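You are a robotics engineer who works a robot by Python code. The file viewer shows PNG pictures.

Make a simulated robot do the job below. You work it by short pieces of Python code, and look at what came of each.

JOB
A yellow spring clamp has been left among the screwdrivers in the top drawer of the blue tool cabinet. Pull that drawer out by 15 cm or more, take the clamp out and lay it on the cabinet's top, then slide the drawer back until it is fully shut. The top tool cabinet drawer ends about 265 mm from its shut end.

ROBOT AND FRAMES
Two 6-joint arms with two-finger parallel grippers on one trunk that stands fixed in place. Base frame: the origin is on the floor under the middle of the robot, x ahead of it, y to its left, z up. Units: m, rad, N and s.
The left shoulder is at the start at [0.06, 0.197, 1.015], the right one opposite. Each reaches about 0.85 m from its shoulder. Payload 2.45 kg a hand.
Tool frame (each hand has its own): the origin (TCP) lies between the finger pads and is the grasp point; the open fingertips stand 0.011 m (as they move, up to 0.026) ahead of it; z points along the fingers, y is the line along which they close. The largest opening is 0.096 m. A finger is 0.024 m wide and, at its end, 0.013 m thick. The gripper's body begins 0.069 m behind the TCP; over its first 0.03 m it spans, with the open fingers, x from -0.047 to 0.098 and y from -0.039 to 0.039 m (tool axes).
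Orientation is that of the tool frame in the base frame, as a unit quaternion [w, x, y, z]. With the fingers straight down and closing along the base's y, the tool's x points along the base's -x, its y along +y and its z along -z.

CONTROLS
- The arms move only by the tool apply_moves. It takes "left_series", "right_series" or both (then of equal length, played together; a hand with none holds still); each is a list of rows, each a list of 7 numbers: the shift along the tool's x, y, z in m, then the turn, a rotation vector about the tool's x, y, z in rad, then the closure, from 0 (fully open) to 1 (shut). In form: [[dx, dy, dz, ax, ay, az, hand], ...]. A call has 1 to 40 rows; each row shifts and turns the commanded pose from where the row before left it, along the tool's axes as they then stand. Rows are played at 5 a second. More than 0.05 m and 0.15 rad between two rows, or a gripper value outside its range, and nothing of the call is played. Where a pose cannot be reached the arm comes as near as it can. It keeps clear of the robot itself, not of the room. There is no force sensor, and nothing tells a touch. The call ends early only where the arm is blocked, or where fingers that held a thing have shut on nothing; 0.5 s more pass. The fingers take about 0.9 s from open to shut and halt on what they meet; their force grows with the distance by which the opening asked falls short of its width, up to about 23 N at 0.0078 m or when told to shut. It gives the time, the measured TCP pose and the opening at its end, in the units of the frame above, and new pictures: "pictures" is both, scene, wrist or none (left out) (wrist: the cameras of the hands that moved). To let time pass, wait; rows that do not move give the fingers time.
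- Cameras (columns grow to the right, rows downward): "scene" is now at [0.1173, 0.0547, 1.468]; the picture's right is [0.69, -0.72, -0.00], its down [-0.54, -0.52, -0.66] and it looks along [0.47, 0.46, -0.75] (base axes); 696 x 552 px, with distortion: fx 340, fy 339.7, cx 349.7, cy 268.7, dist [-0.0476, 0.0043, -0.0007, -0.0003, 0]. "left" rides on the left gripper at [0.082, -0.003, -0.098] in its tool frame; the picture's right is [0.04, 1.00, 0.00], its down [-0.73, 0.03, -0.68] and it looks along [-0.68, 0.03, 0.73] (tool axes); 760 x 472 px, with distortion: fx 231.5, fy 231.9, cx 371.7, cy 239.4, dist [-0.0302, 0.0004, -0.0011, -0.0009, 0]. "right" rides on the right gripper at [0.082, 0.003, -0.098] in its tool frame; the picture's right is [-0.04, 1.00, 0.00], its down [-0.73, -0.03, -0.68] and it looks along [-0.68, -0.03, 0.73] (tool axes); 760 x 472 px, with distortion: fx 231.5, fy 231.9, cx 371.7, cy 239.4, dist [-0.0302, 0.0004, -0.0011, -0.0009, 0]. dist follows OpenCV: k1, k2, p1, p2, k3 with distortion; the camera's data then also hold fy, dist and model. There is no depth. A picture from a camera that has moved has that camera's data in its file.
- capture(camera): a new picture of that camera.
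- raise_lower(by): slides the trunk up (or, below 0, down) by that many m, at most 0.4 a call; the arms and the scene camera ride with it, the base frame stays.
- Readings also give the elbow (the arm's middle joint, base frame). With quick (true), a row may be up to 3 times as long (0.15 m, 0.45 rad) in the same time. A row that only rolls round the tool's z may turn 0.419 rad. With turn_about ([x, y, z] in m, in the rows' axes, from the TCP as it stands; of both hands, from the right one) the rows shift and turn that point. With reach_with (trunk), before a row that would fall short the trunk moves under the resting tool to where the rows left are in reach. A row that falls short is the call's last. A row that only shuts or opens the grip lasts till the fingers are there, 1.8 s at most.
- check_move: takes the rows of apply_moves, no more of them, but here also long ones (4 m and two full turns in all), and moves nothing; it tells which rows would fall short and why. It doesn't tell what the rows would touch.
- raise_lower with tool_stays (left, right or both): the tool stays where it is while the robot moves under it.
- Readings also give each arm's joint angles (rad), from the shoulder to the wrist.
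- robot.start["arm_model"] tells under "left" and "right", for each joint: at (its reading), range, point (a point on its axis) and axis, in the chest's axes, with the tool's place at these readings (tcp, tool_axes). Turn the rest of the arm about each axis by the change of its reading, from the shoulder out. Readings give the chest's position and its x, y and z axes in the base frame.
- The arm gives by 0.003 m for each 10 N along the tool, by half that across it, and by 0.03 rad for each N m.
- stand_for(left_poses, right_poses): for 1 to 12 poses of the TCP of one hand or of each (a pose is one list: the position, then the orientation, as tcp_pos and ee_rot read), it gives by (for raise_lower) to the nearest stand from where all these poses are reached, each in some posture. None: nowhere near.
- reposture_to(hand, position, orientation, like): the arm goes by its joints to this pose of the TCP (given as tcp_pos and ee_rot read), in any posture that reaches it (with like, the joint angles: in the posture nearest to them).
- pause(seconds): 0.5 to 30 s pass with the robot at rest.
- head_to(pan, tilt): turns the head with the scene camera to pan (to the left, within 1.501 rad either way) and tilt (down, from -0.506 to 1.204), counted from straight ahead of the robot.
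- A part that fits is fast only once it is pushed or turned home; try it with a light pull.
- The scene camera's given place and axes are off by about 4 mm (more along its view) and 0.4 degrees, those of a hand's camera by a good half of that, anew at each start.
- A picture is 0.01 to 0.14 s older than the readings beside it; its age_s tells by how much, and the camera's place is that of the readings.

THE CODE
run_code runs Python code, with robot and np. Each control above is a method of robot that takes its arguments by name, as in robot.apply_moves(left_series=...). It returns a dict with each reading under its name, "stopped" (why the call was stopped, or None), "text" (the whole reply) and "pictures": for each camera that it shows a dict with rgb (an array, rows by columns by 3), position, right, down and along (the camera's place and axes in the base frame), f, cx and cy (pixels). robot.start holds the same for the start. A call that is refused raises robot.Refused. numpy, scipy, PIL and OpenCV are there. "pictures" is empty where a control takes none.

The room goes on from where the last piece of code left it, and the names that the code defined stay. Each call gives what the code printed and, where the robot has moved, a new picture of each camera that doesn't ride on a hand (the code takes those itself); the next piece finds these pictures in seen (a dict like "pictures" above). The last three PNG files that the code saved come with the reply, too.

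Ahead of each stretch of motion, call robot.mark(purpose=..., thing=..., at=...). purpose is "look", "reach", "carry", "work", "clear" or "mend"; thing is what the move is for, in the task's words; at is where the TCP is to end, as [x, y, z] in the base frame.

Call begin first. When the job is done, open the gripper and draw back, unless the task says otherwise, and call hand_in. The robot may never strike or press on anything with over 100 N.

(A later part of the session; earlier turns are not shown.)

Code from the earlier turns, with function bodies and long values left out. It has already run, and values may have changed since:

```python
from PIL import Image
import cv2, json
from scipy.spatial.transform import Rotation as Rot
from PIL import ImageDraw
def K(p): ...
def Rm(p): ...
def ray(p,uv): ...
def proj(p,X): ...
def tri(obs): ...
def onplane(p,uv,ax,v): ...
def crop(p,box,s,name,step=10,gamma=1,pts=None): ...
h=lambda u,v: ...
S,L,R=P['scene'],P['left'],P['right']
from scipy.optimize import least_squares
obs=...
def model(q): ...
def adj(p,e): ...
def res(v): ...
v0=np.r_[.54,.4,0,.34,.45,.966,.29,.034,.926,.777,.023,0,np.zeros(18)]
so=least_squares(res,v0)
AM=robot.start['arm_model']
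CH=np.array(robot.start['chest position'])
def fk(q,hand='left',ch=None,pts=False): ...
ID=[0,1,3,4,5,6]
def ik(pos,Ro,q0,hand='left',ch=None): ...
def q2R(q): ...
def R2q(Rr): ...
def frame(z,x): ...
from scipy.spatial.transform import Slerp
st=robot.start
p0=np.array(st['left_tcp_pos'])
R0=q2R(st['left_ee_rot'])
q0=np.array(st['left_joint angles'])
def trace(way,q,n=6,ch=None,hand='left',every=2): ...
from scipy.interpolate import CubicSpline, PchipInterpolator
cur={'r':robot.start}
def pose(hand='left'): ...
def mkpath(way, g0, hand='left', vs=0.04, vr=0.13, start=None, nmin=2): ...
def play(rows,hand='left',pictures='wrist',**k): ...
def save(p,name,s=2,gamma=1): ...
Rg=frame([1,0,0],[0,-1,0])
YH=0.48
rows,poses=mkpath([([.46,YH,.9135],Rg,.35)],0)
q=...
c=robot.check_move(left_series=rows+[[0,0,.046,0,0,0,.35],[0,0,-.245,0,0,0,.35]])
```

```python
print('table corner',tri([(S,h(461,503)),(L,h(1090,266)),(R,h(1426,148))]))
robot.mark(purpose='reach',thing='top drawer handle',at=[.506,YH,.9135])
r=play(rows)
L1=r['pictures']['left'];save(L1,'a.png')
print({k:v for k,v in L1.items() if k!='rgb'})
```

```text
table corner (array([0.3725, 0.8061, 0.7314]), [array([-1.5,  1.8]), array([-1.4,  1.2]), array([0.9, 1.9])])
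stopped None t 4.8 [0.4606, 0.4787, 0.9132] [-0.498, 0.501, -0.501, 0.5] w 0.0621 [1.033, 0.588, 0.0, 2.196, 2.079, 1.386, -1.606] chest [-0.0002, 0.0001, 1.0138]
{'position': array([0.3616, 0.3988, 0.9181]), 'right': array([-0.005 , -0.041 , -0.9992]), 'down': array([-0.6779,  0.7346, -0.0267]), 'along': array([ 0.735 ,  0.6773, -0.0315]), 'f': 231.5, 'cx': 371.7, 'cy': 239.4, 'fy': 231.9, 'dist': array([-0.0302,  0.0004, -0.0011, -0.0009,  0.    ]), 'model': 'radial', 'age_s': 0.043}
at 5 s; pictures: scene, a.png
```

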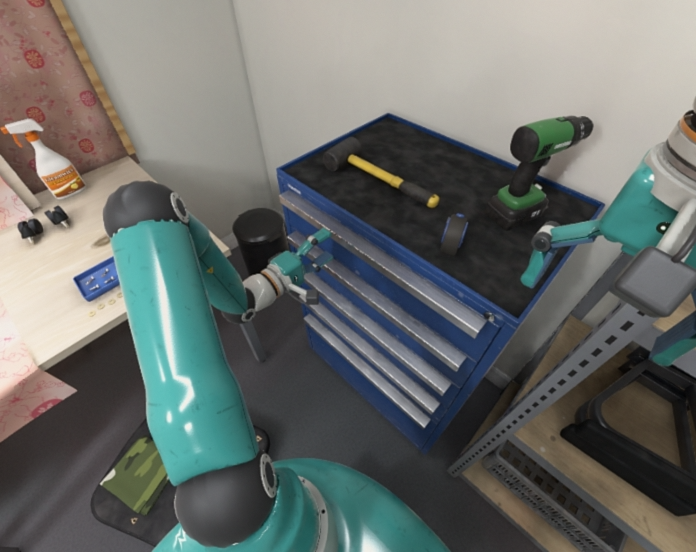

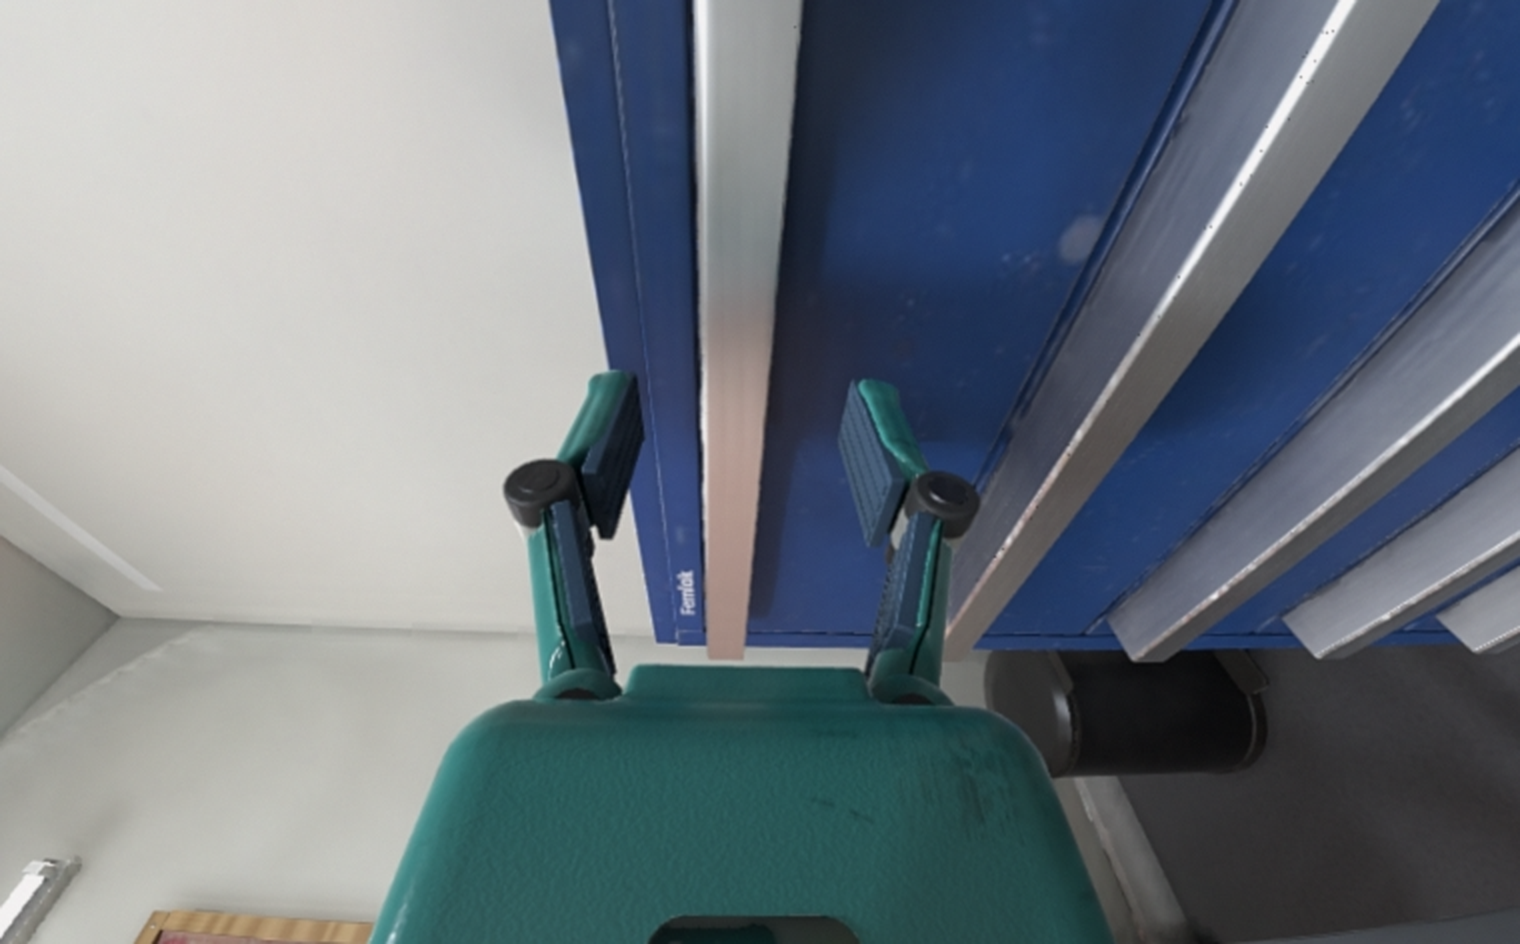

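```python
for uv in [(695,20),(700,300),(703,450),(708,658),(799,20),(776,300),(763,450),(744,659)]:
    print(uv,onplane(L1,h(*uv),0,.504))
for uv in [(1330,30),(1180,275),(1068,455),(1000,550)]:
    print(uv,onplane(L1,h(*uv),0,.504),onplane(L1,h(*uv),2,.7787))
print(tri([(L1,h(708,658)),(R,(704.8,167)),(L,(509,227.3))]))
for uv in [(551,10),(607,360),(655,642)]:print(onplane(L1,h(*uv),0,.539))
# finger tips
for uv in [(637,373),(851,382)]:print('tip',onplane(L1,h(*uv),1,.4787-.012))
R1=robot.capture(camera='right')['pictures']['right'];crop(R1,(480,60,740,220),5,'b.png',20)
```

```text
(695, 20) [0.504  0.3922 0.9284]
(700, 300) [0.504  0.4553 0.9286]
(703, 450) [0.504  0.5149 0.9288]
(708, 658) [0.504  0.6896 0.9289]
(799, 20) [0.504  0.3912 0.9053]
(776, 300) [0.504  0.4544 0.9051]
(763, 450) [0.504  0.514  0.9051]
(744, 659) [0.504  0.6903 0.9053]
(1330, 30) [0.504  0.3832 0.7808] [0.5062 0.383  0.7787]
(1180, 275) [0.504  0.4403 0.7816] [0.507  0.4412 0.7787]
(1068, 455) [0.504  0.5119 0.7804] [0.5058 0.5133 0.7787]
(1000, 550) [0.504  0.5731 0.783 ] [0.5086 0.5787 0.7787]
(array([0.5014, 0.687 , 0.9269]), [array([1.4, 1. ]), array([2.3, 0.5]), array([-1.6,  0.2])])
[0.539  0.3897 0.9704]
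[0.539  0.4961 0.971 ]
[0.539  0.7361 0.9723]
tip [0.4785 0.4667 0.9451]
tip [0.4775 0.4667 0.884 ]
at 5 s; pictures: b.png
```

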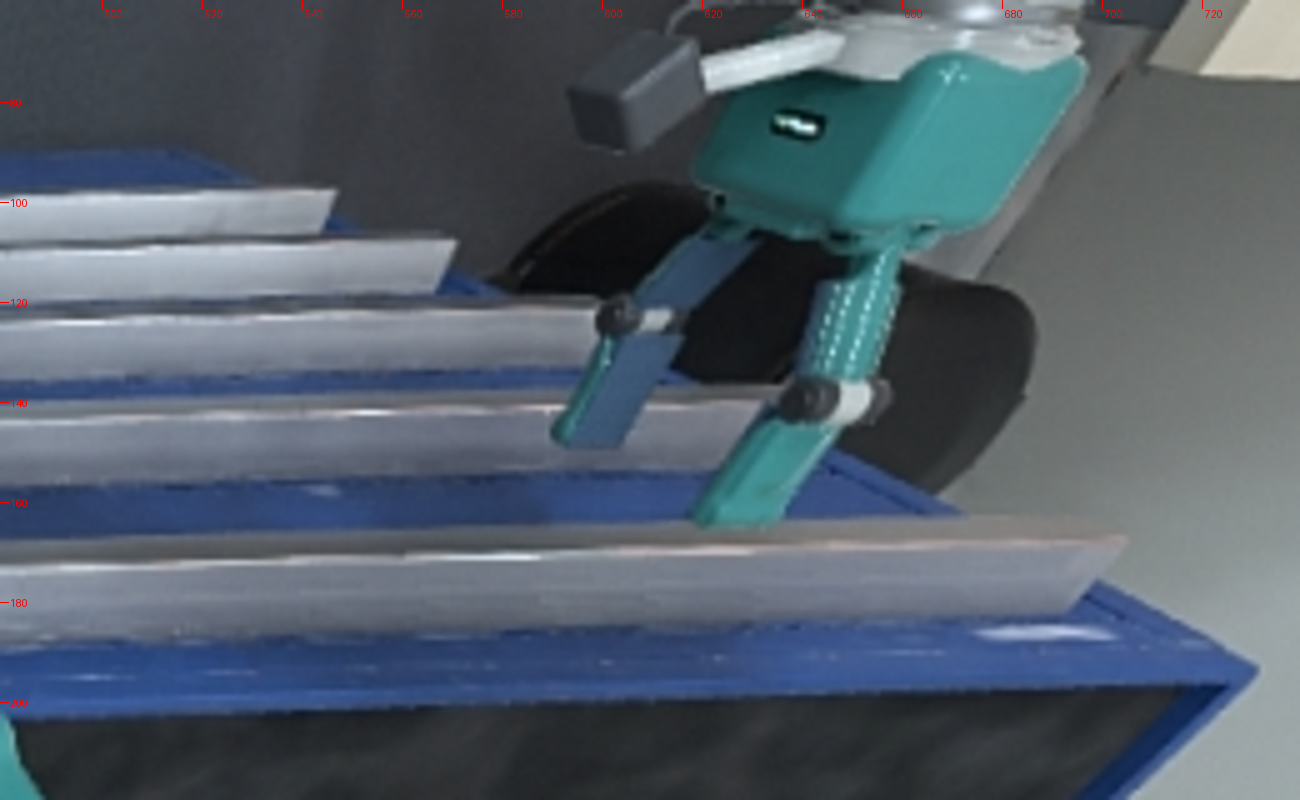

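```python
robot.mark(purpose='reach',thing='top drawer handle',at=[.506,YH,.916])
rows,_=mkpath([([.506,YH,.916],Rg,.45)],.35,vs=.02)
r=play(rows+[[0]*6+[1]])
L2=r['pictures']['left'];save(L2,'a.png')
```

```text
stopped None t 6.9 [0.5063, 0.4813, 0.9162] [0.5, -0.499, 0.501, -0.501] w 0.0235 [0.932, 0.623, 0.0, 2.093, 2.164, 1.323, -1.571] chest [-0.0002, 0.0002, 1.0137]
at 7 s; pictures: scene, a.png
```

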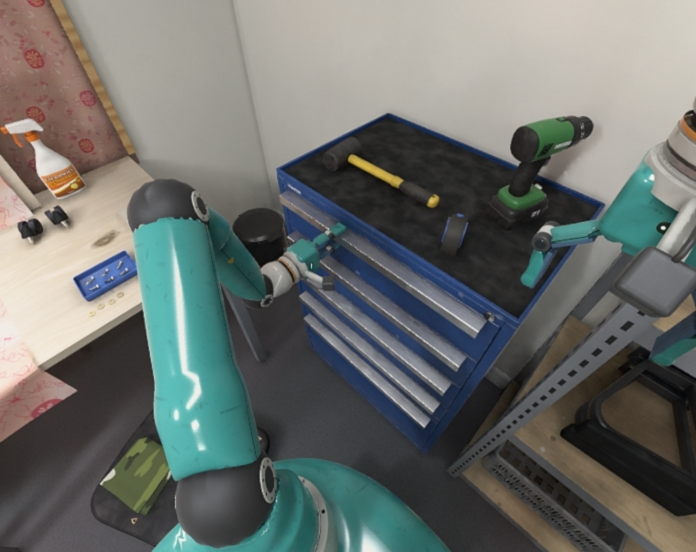

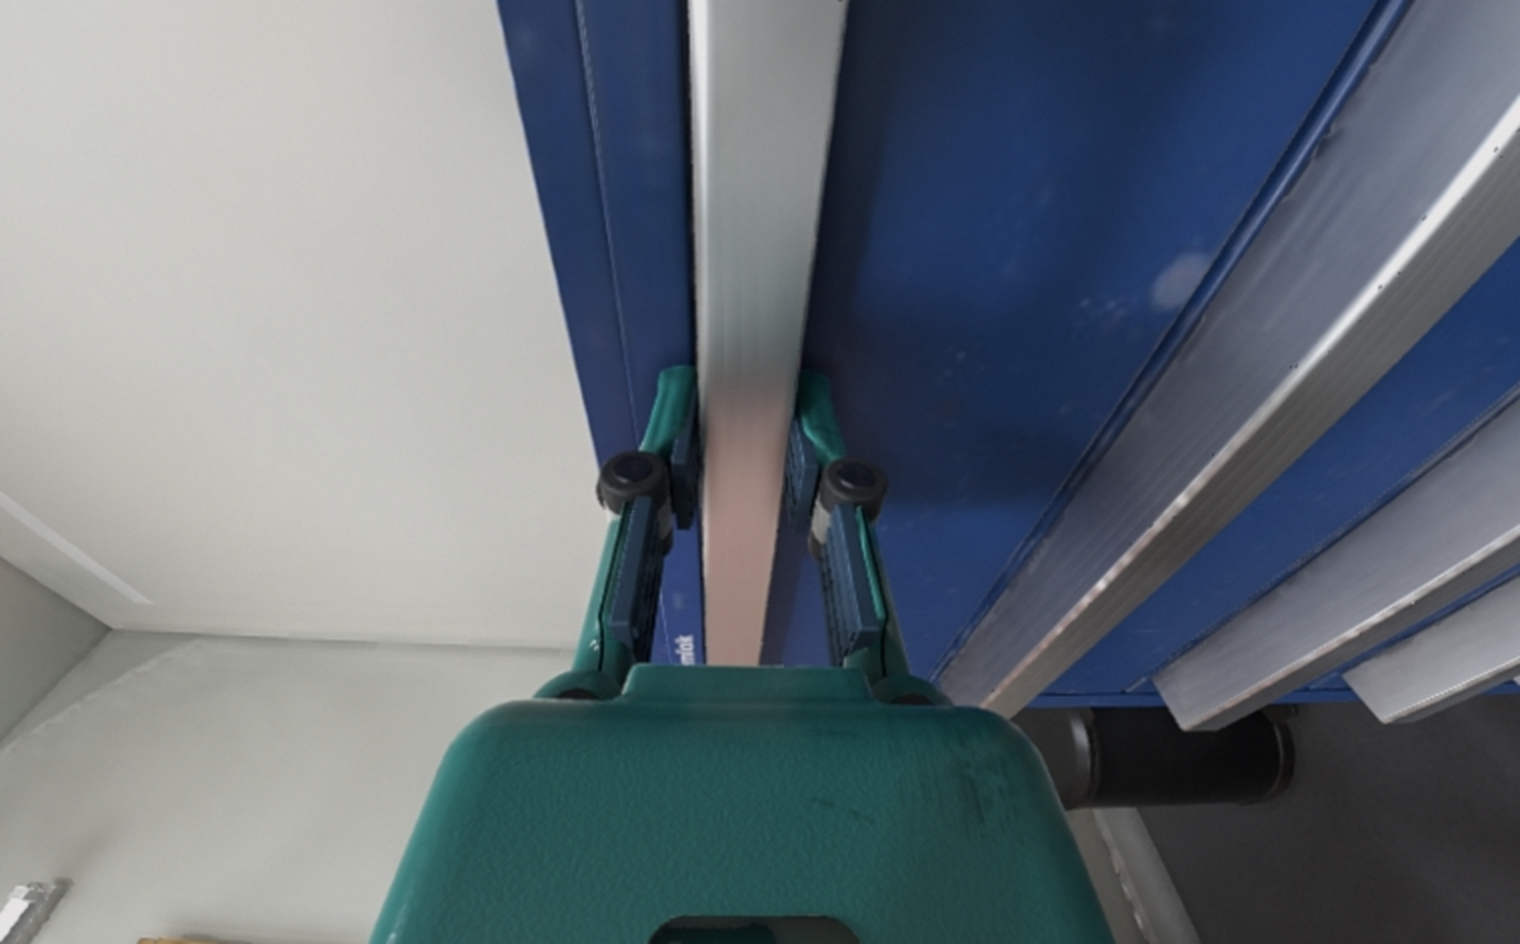

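```python
def line(target,n,g,hand='left'):
    p,Rr=pose(hand);d=Rr.T@(np.array(target)-p)
    s=(1-np.cos(np.linspace(0,np.pi,n+1)))/2
    return [[*(d*ds),0,0,0,g] for ds in np.diff(s)]
pg,_=pose();tgt=pg+[-.235,0,0]
robot.mark(purpose='work',thing='top drawer',at=tgt.tolist())
r=play(line(tgt,18,1))
L3=r['pictures']['left'];save(L3,'a.png')
S3=robot.capture(camera='scene')['pictures']['scene'];R3=robot.capture(camera='right')['pictures']['right']
save(S3,'b.png');save(R3,'c.png')
```

```text
stopped None t 10.8 [0.2715, 0.4813, 0.9164] [-0.503, 0.494, -0.497, 0.506] w 0.0232 [1.604, 0.529, 0.0, 2.372, 1.532, 1.595, -1.679] chest [-0.0, 0.0005, 1.0138]
at 11 s; pictures: scene, a.png, b.png, c.png
```

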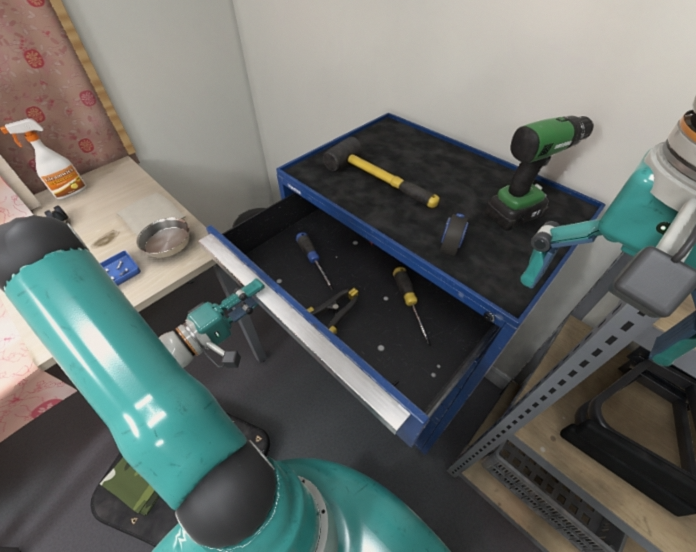

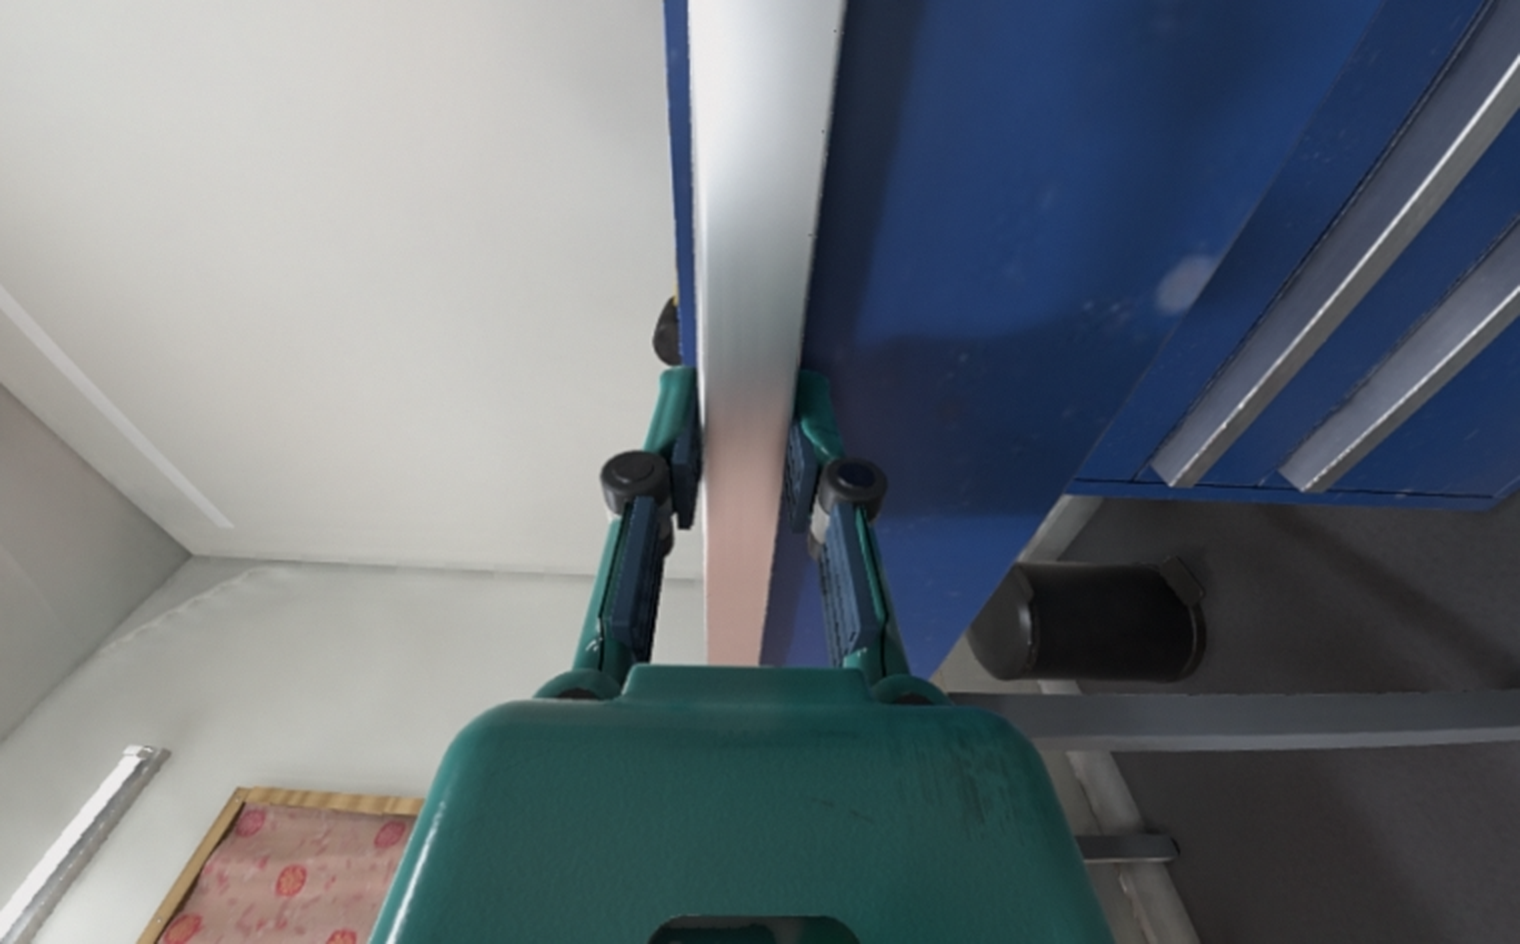

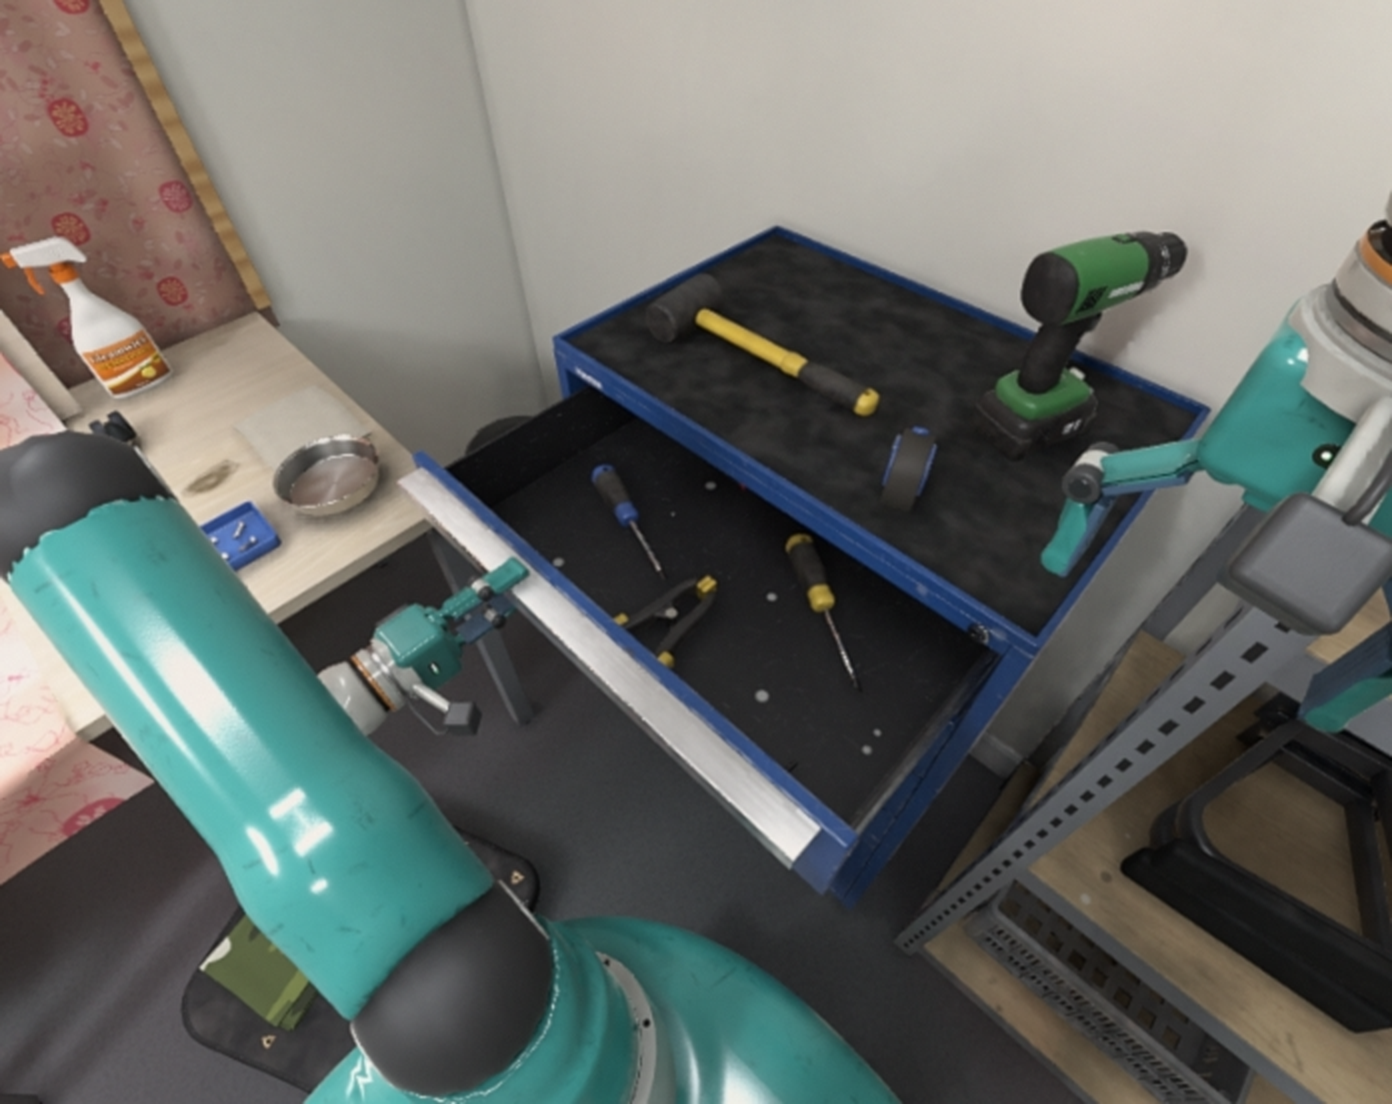

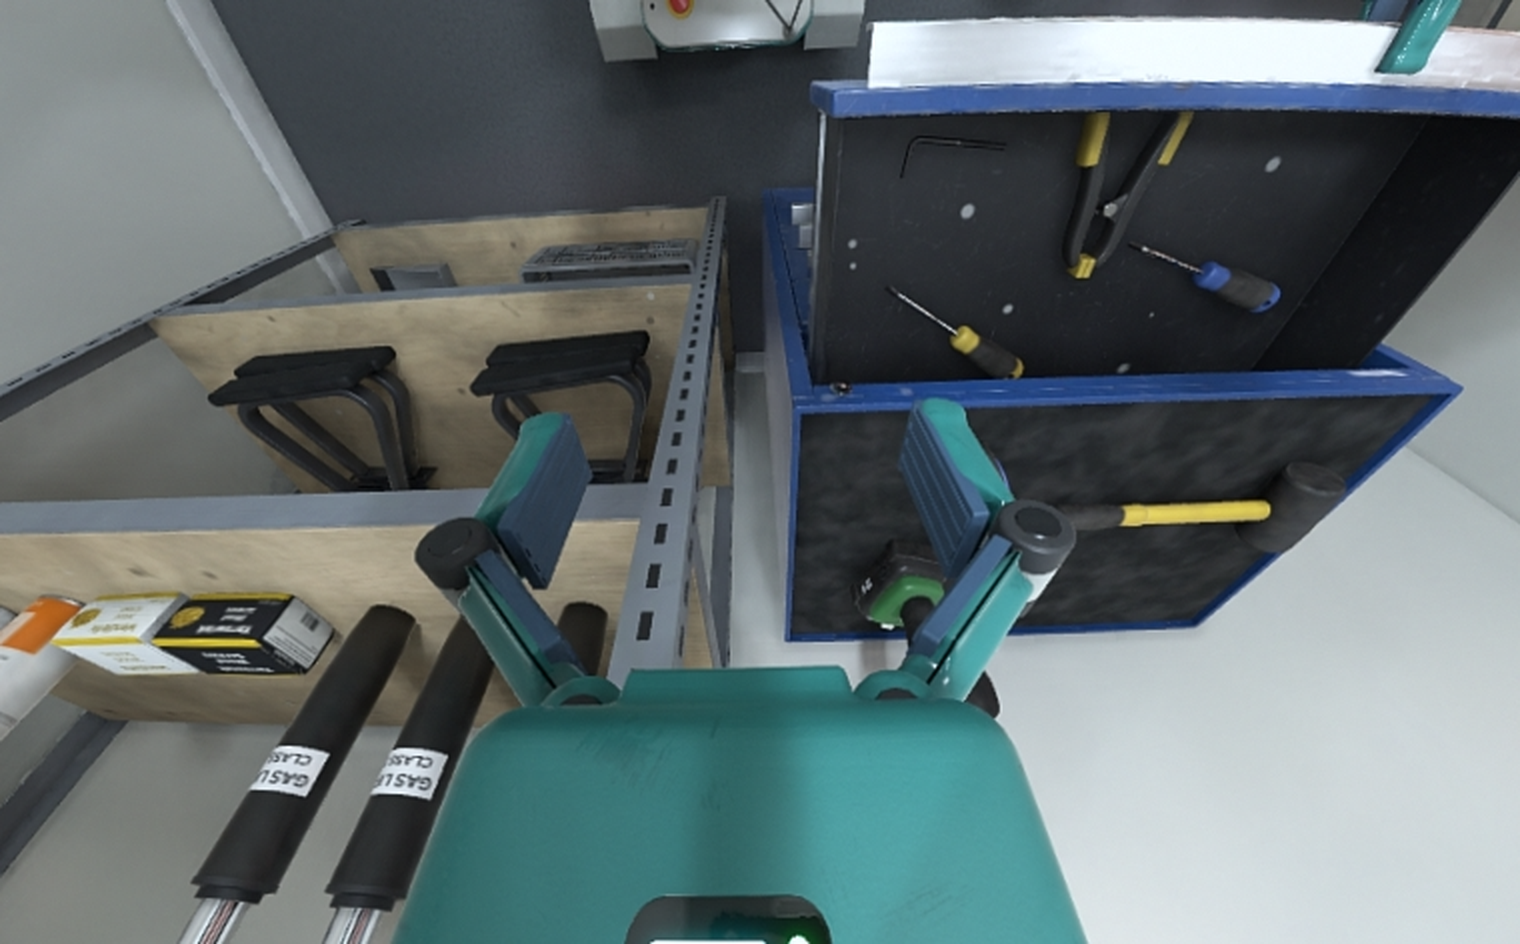

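```python
crop(S3,(290,255,390,345),10,'a.png',gamma=.6)
crop(R3,(515,45,615,150),10,'b.png',gamma=.6)
crop(S3,(270,190,480,400),5,'c.png',20,gamma=.6)
```

```text
at 11 s; pictures: a.png, b.png, c.png
```

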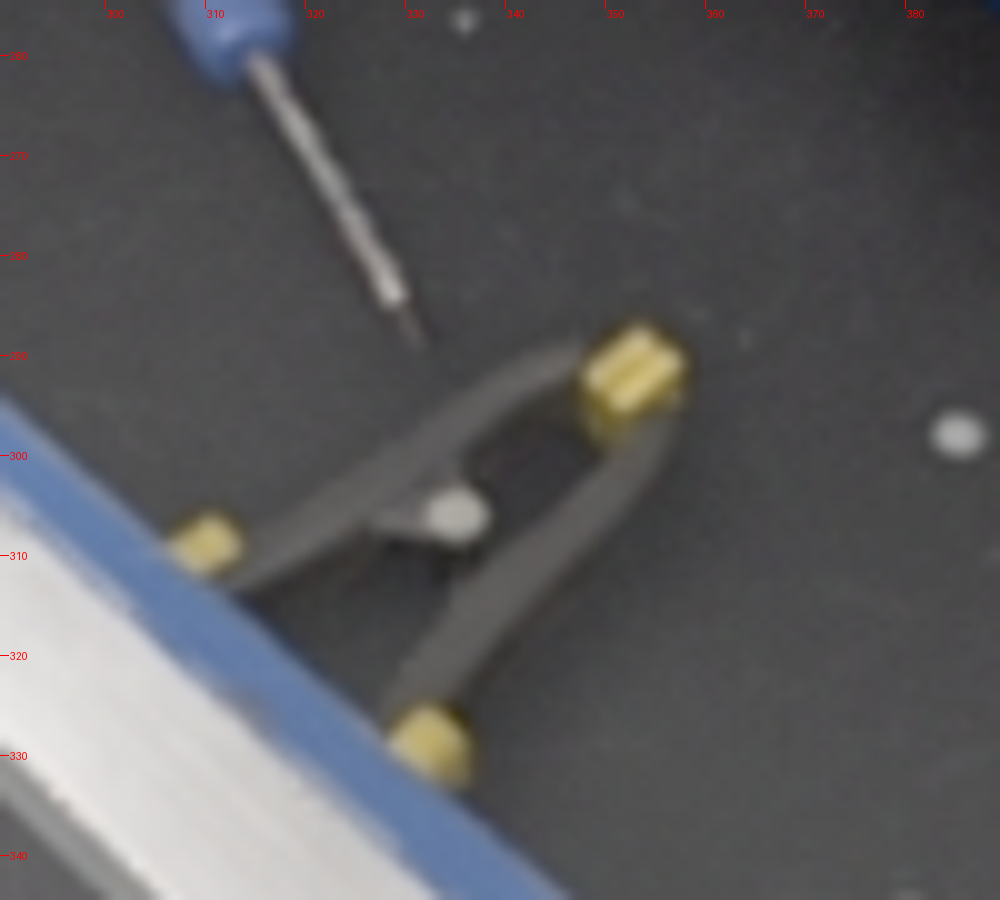

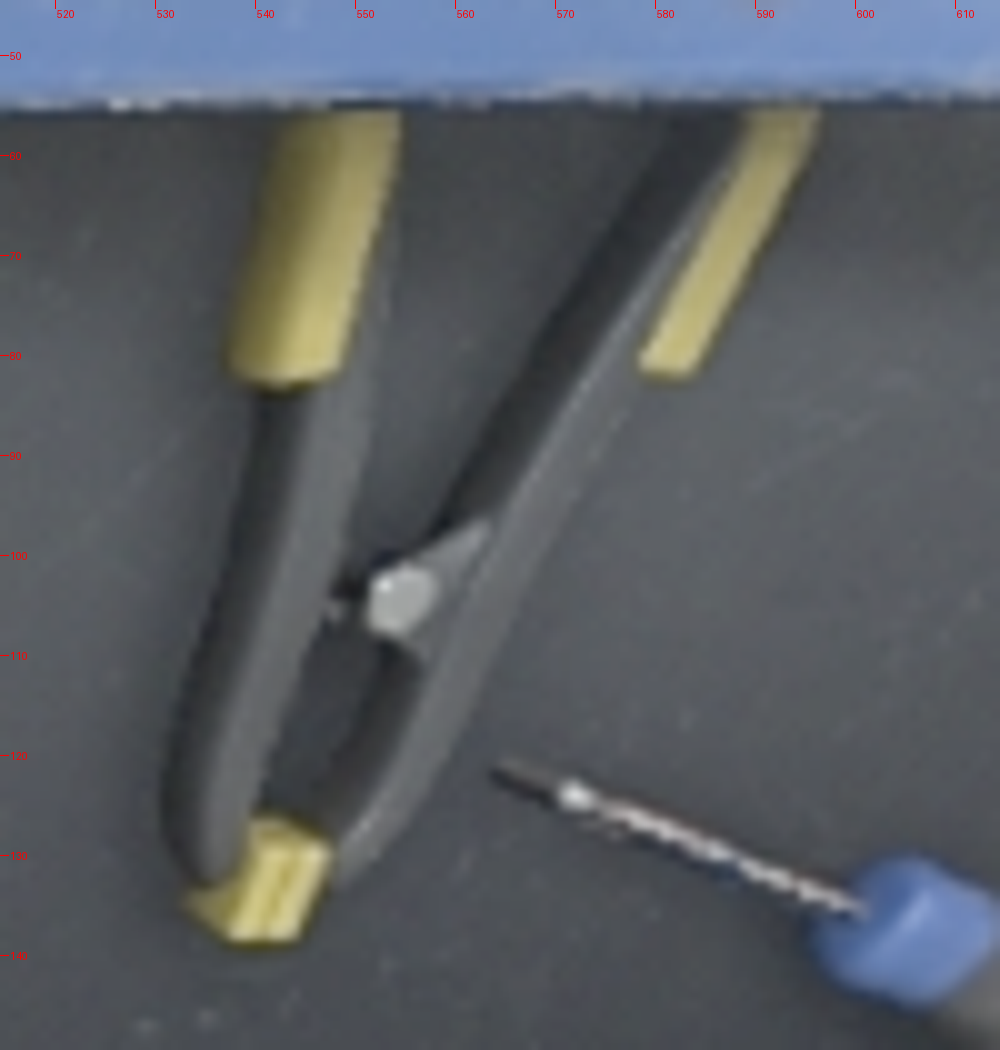

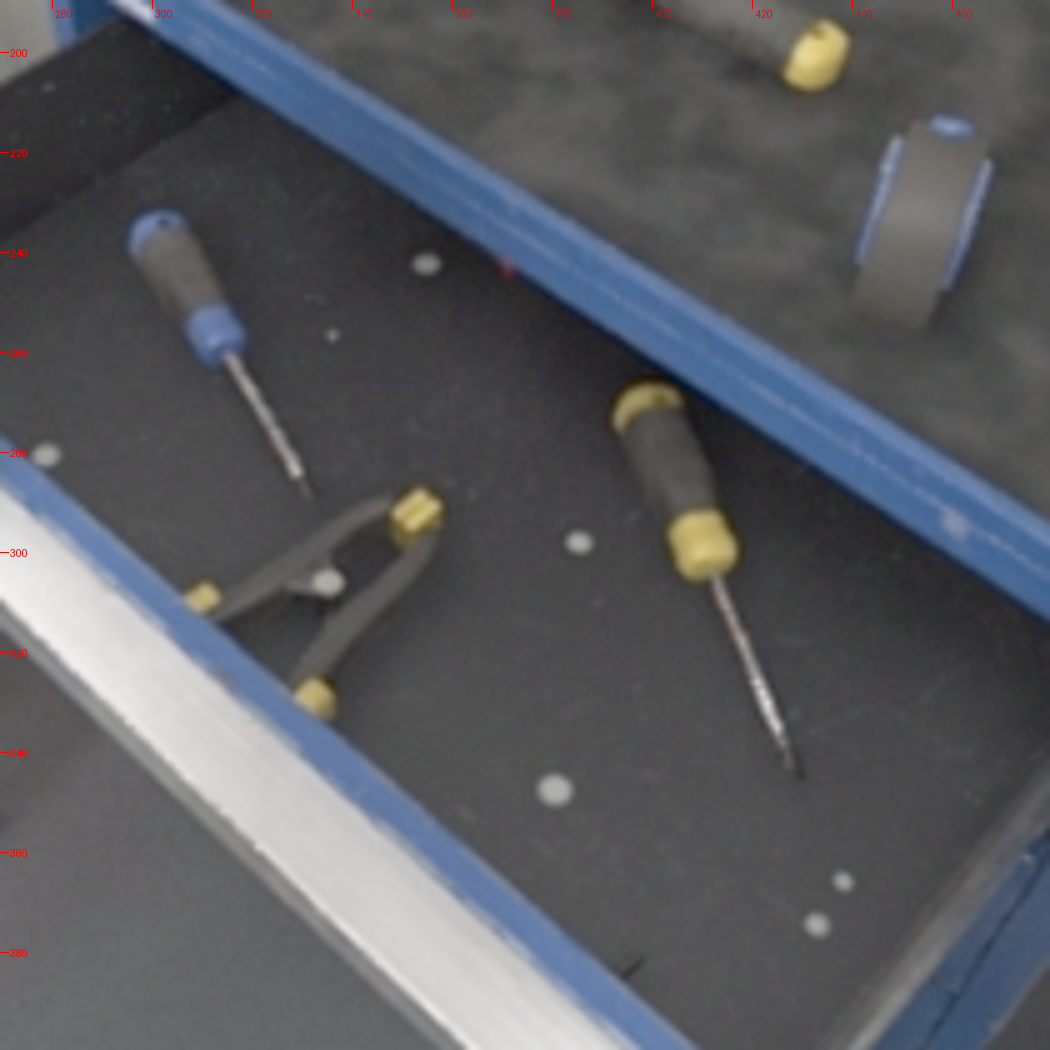

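```python
eS,eL,eR=so.x[12:18],so.x[18:24],so.x[24:30]
Sa,Ra=adj(S3,eS),adj(R3,eR)
def blob(p,uv,w=5):
    u,v=int(round(uv[0])),int(round(uv[1]));a=p['rgb'][v-w:v+w+1,u-w:u+w+1].mean(2);a=np.clip(a-np.median(a)-.25*(a.max()-np.median(a)),0,None)
    yy,xx=np.mgrid[-w:w+1,-w:w+1];return (u+(a*xx).sum()/a.sum(),v+(a*yy).sum()/a.sum())
for s_,r_ in [((385.3,298),h(1007,309)),((380.5,347.4),h(967,211)),((278.7,280.5),h(1273,164)),((354.7,242.2),h(1122,368)),((433,374.3),h(852,244)),((438,365.6),h(853,266))]:
    print('floor',tri([(Sa,blob(S3,s_)),(Ra,blob(R3,r_))]))
print('pivot',tri([(Sa,(335.1,305.9)),(Ra,(554.7,104.5))]))
print('jaw',tri([(Sa,(352.8,291.3)),(Ra,(542.6,133.4))]))
print('gripL',tri([(Sa,(312,307.3)),(Ra,(581,82))]))
print('sd tip',tri([(Sa,(332,289)),(Ra,(563.6,121))]))
for uv in [(552,57),(546,82),(542,100),(535,120),(596,57),(584,82),(570,100),(560,120),(549,133)]:print(uv,onplane(Ra,uv,2,.815))
print('drawer front inner',onplane(Ra,(560,54.5),2,.93),'outer',onplane(Ra,h(1130,84),2,.93))
La=adj(L,eL)
print('mallet end',tri([(Sa,h(868,402)),(La,h(698,597))]),'mallet neck',tri([(Sa,h(700,317)),(La,h(911,603)),(Ra,h(1269,510))]))
for n_,uv in [('mallet head front',(664,341)),('tape front',(897,509)),('drill front',(1015,458)),('drill left',(976,424))]:print(n_,onplane(Sa,h(*uv),2,.958))
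# top-down map of the cabinet top
def ortho(p,z,x0,x1,y0,y1,res=.001,gamma=.6):
    xs=np.arange(x1,x0,-res);ys=np.arange(y1,y0,-res);Y,X=np.meshgrid(ys,xs)
    uv=proj(p,np.c_[X.ravel(),Y.ravel(),np.full(X.size,z)]).reshape(*X.shape,2).astype(np.float32)
    a=cv2.remap(p['rgb'],uv[...,0],uv[...,1],cv2.INTER_CUBIC);im=Image.fromarray((255*(a/255.)**gamma).astype(np.uint8));d=ImageDraw.Draw(im)
    stp=.05 if res>.0005 else .02
    for x in np.arange(np.ceil(x0/stp)*stp,x1,stp):
        d.text((2,(x1-x)/res-5),f'{x:.2f}',fill='red')
        for y in np.arange(np.ceil(y0/stp)*stp,y1,stp):
            U,V=(y1-y)/res,(x1-x)/res;d.ellipse([U-1,V-1,U+1,V+1],fill='red');d.text((U-10,2),f'{y:.2f}',fill='red')
    return im
ortho(Sa,.958,.5,1.02,.02,.78,.0008).save('a.png')
ortho(Ra,.81,.3,.56,.25,.55,.0003).save('b.png')
```

```text
floor (array([0.5238, 0.3333, 0.7952]), [array([ 0., -0.]), array([-0., -0.])])
floor (array([0.4161, 0.2551, 0.7935]), [array([-0. , -0.1]), array([-0.1, -0.1])])
floor (array([0.3771, 0.5711, 0.7846]), [array([ 0. , -0.6]), array([-0.5, -0.6])])
floor (array([0.6175, 0.5251, 0.7894]), [array([ 0.2, -0.9]), array([-0.4, -0.8])])
floor (array([0.4454, 0.1365, 0.7921]), [array([-0.1, -0.2]), array([-0.2, -0.1])])
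floor (array([0.4687, 0.1396, 0.7926]), [array([-0.1, -0.2]), array([-0.2, -0.1])])
pivot (array([0.412 , 0.3922, 0.8183]), [array([ 0., -0.]), array([-0., -0.])])
jaw (array([0.4681, 0.3897, 0.8225]), [array([0. , 0.2]), array([0.1, 0.1])])
gripL (array([0.3736, 0.4295, 0.8146]), [array([0. , 0.1]), array([0. , 0.1])])
sd tip (array([0.4515, 0.4452, 0.7959]), [array([0. , 0.3]), array([0.2, 0.2])])
(552, 57) [0.3333 0.3526 0.815 ]
(546, 82) [0.3728 0.3586 0.815 ]
(542, 100) [0.4041 0.3642 0.815 ]
(535, 120) [0.4421 0.3656 0.815 ]
(596, 57) [0.3335 0.4365 0.815 ]
(584, 82) [0.3734 0.4351 0.815 ]
(570, 100) [0.4049 0.4229 0.815 ]
(560, 120) [0.4431 0.4206 0.815 ]
(549, 133) [0.4698 0.4088 0.815 ]
drawer front inner [0.3205 0.2906 0.93  ] outer [0.306  0.2906 0.93  ]
mallet end (array([0.7036, 0.3575, 0.9749]), [array([-0.1,  0.4]), array([0.1, 0.4])]) mallet neck (array([0.6832, 0.6113, 0.9897]), [array([-0.6, -0.7]), array([-0.3,  0.2]), array([-1. , -0.5])])
mallet head front [0.6441 0.6378 0.958 ]
tape front [0.6    0.2447 0.958 ]
drill front [0.7585 0.1935 0.958 ]
drill left [0.7805 0.2544 0.958 ]
at 11 s; pictures: a.png, b.png
```

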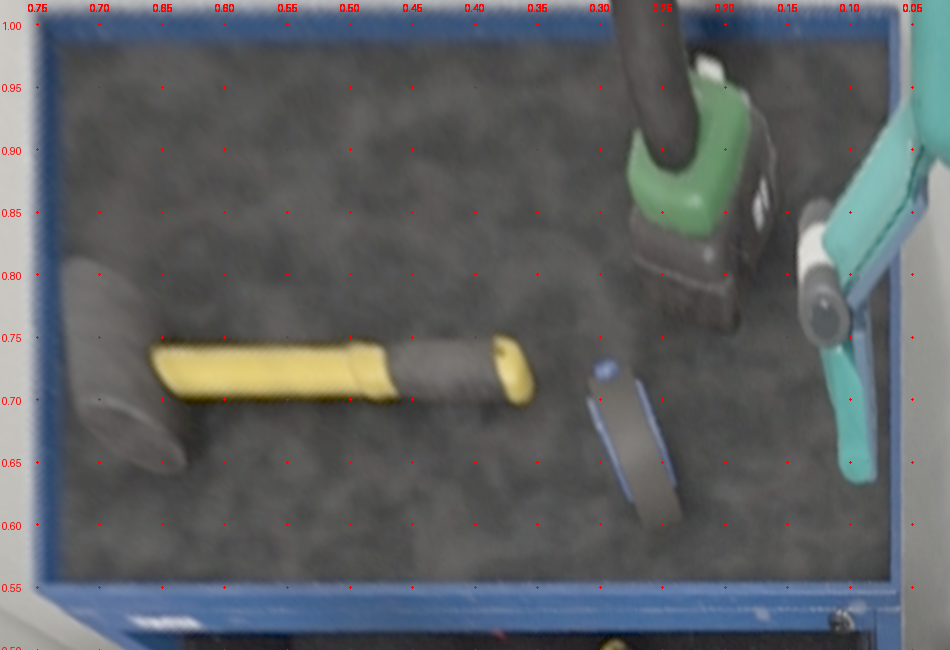

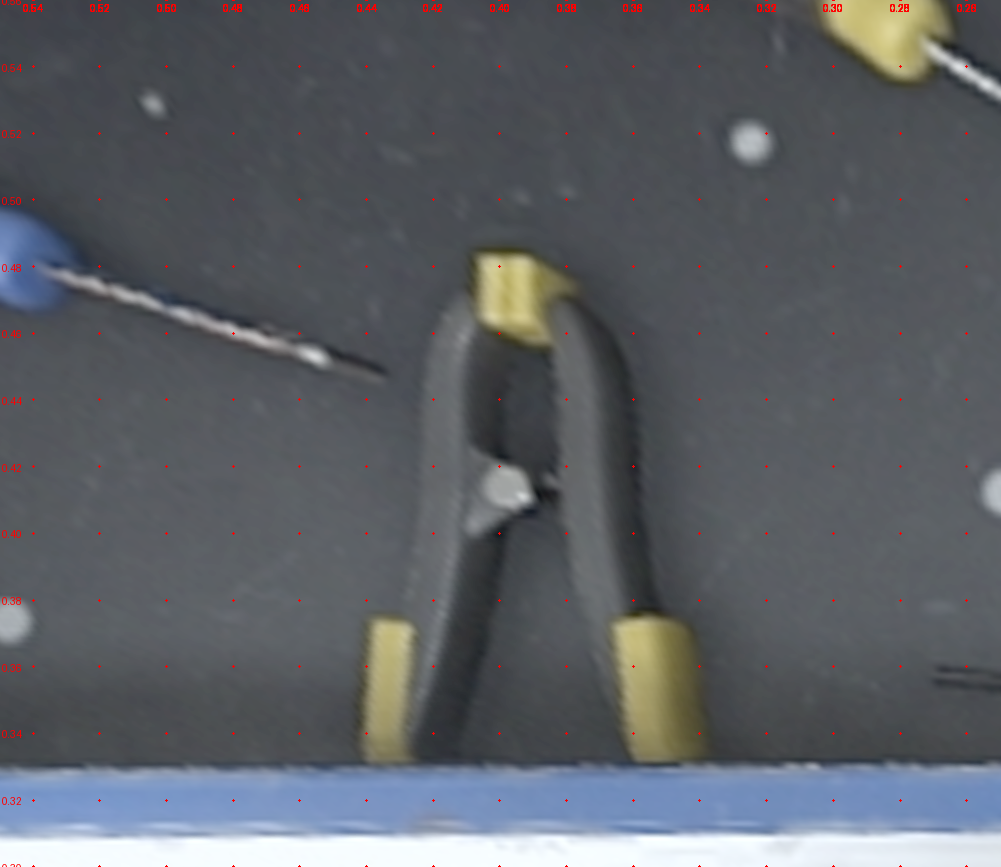

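```python
S0=adj(S,eS)
def tl(pts,p,Rr):return np.array(pts)@Rr.T+p
grid=[(x,0,z) for x in (-.06,-.047,0,.098,.11) for z in (-.069,-.1,-.13,-.16,-.19)]
crop(S0,(120,40,320,240),5,'a.png',20,gamma=.7,pts=proj(S0,tl(grid,p0,R0)))
p3,Rr3=pose()
crop(Sa,(140,265,280,385),7,'b.png',20,gamma=.7,pts=proj(Sa,tl(grid,p3,Rr3)))
```

```text
at 11 s; pictures: a.png, b.png
```

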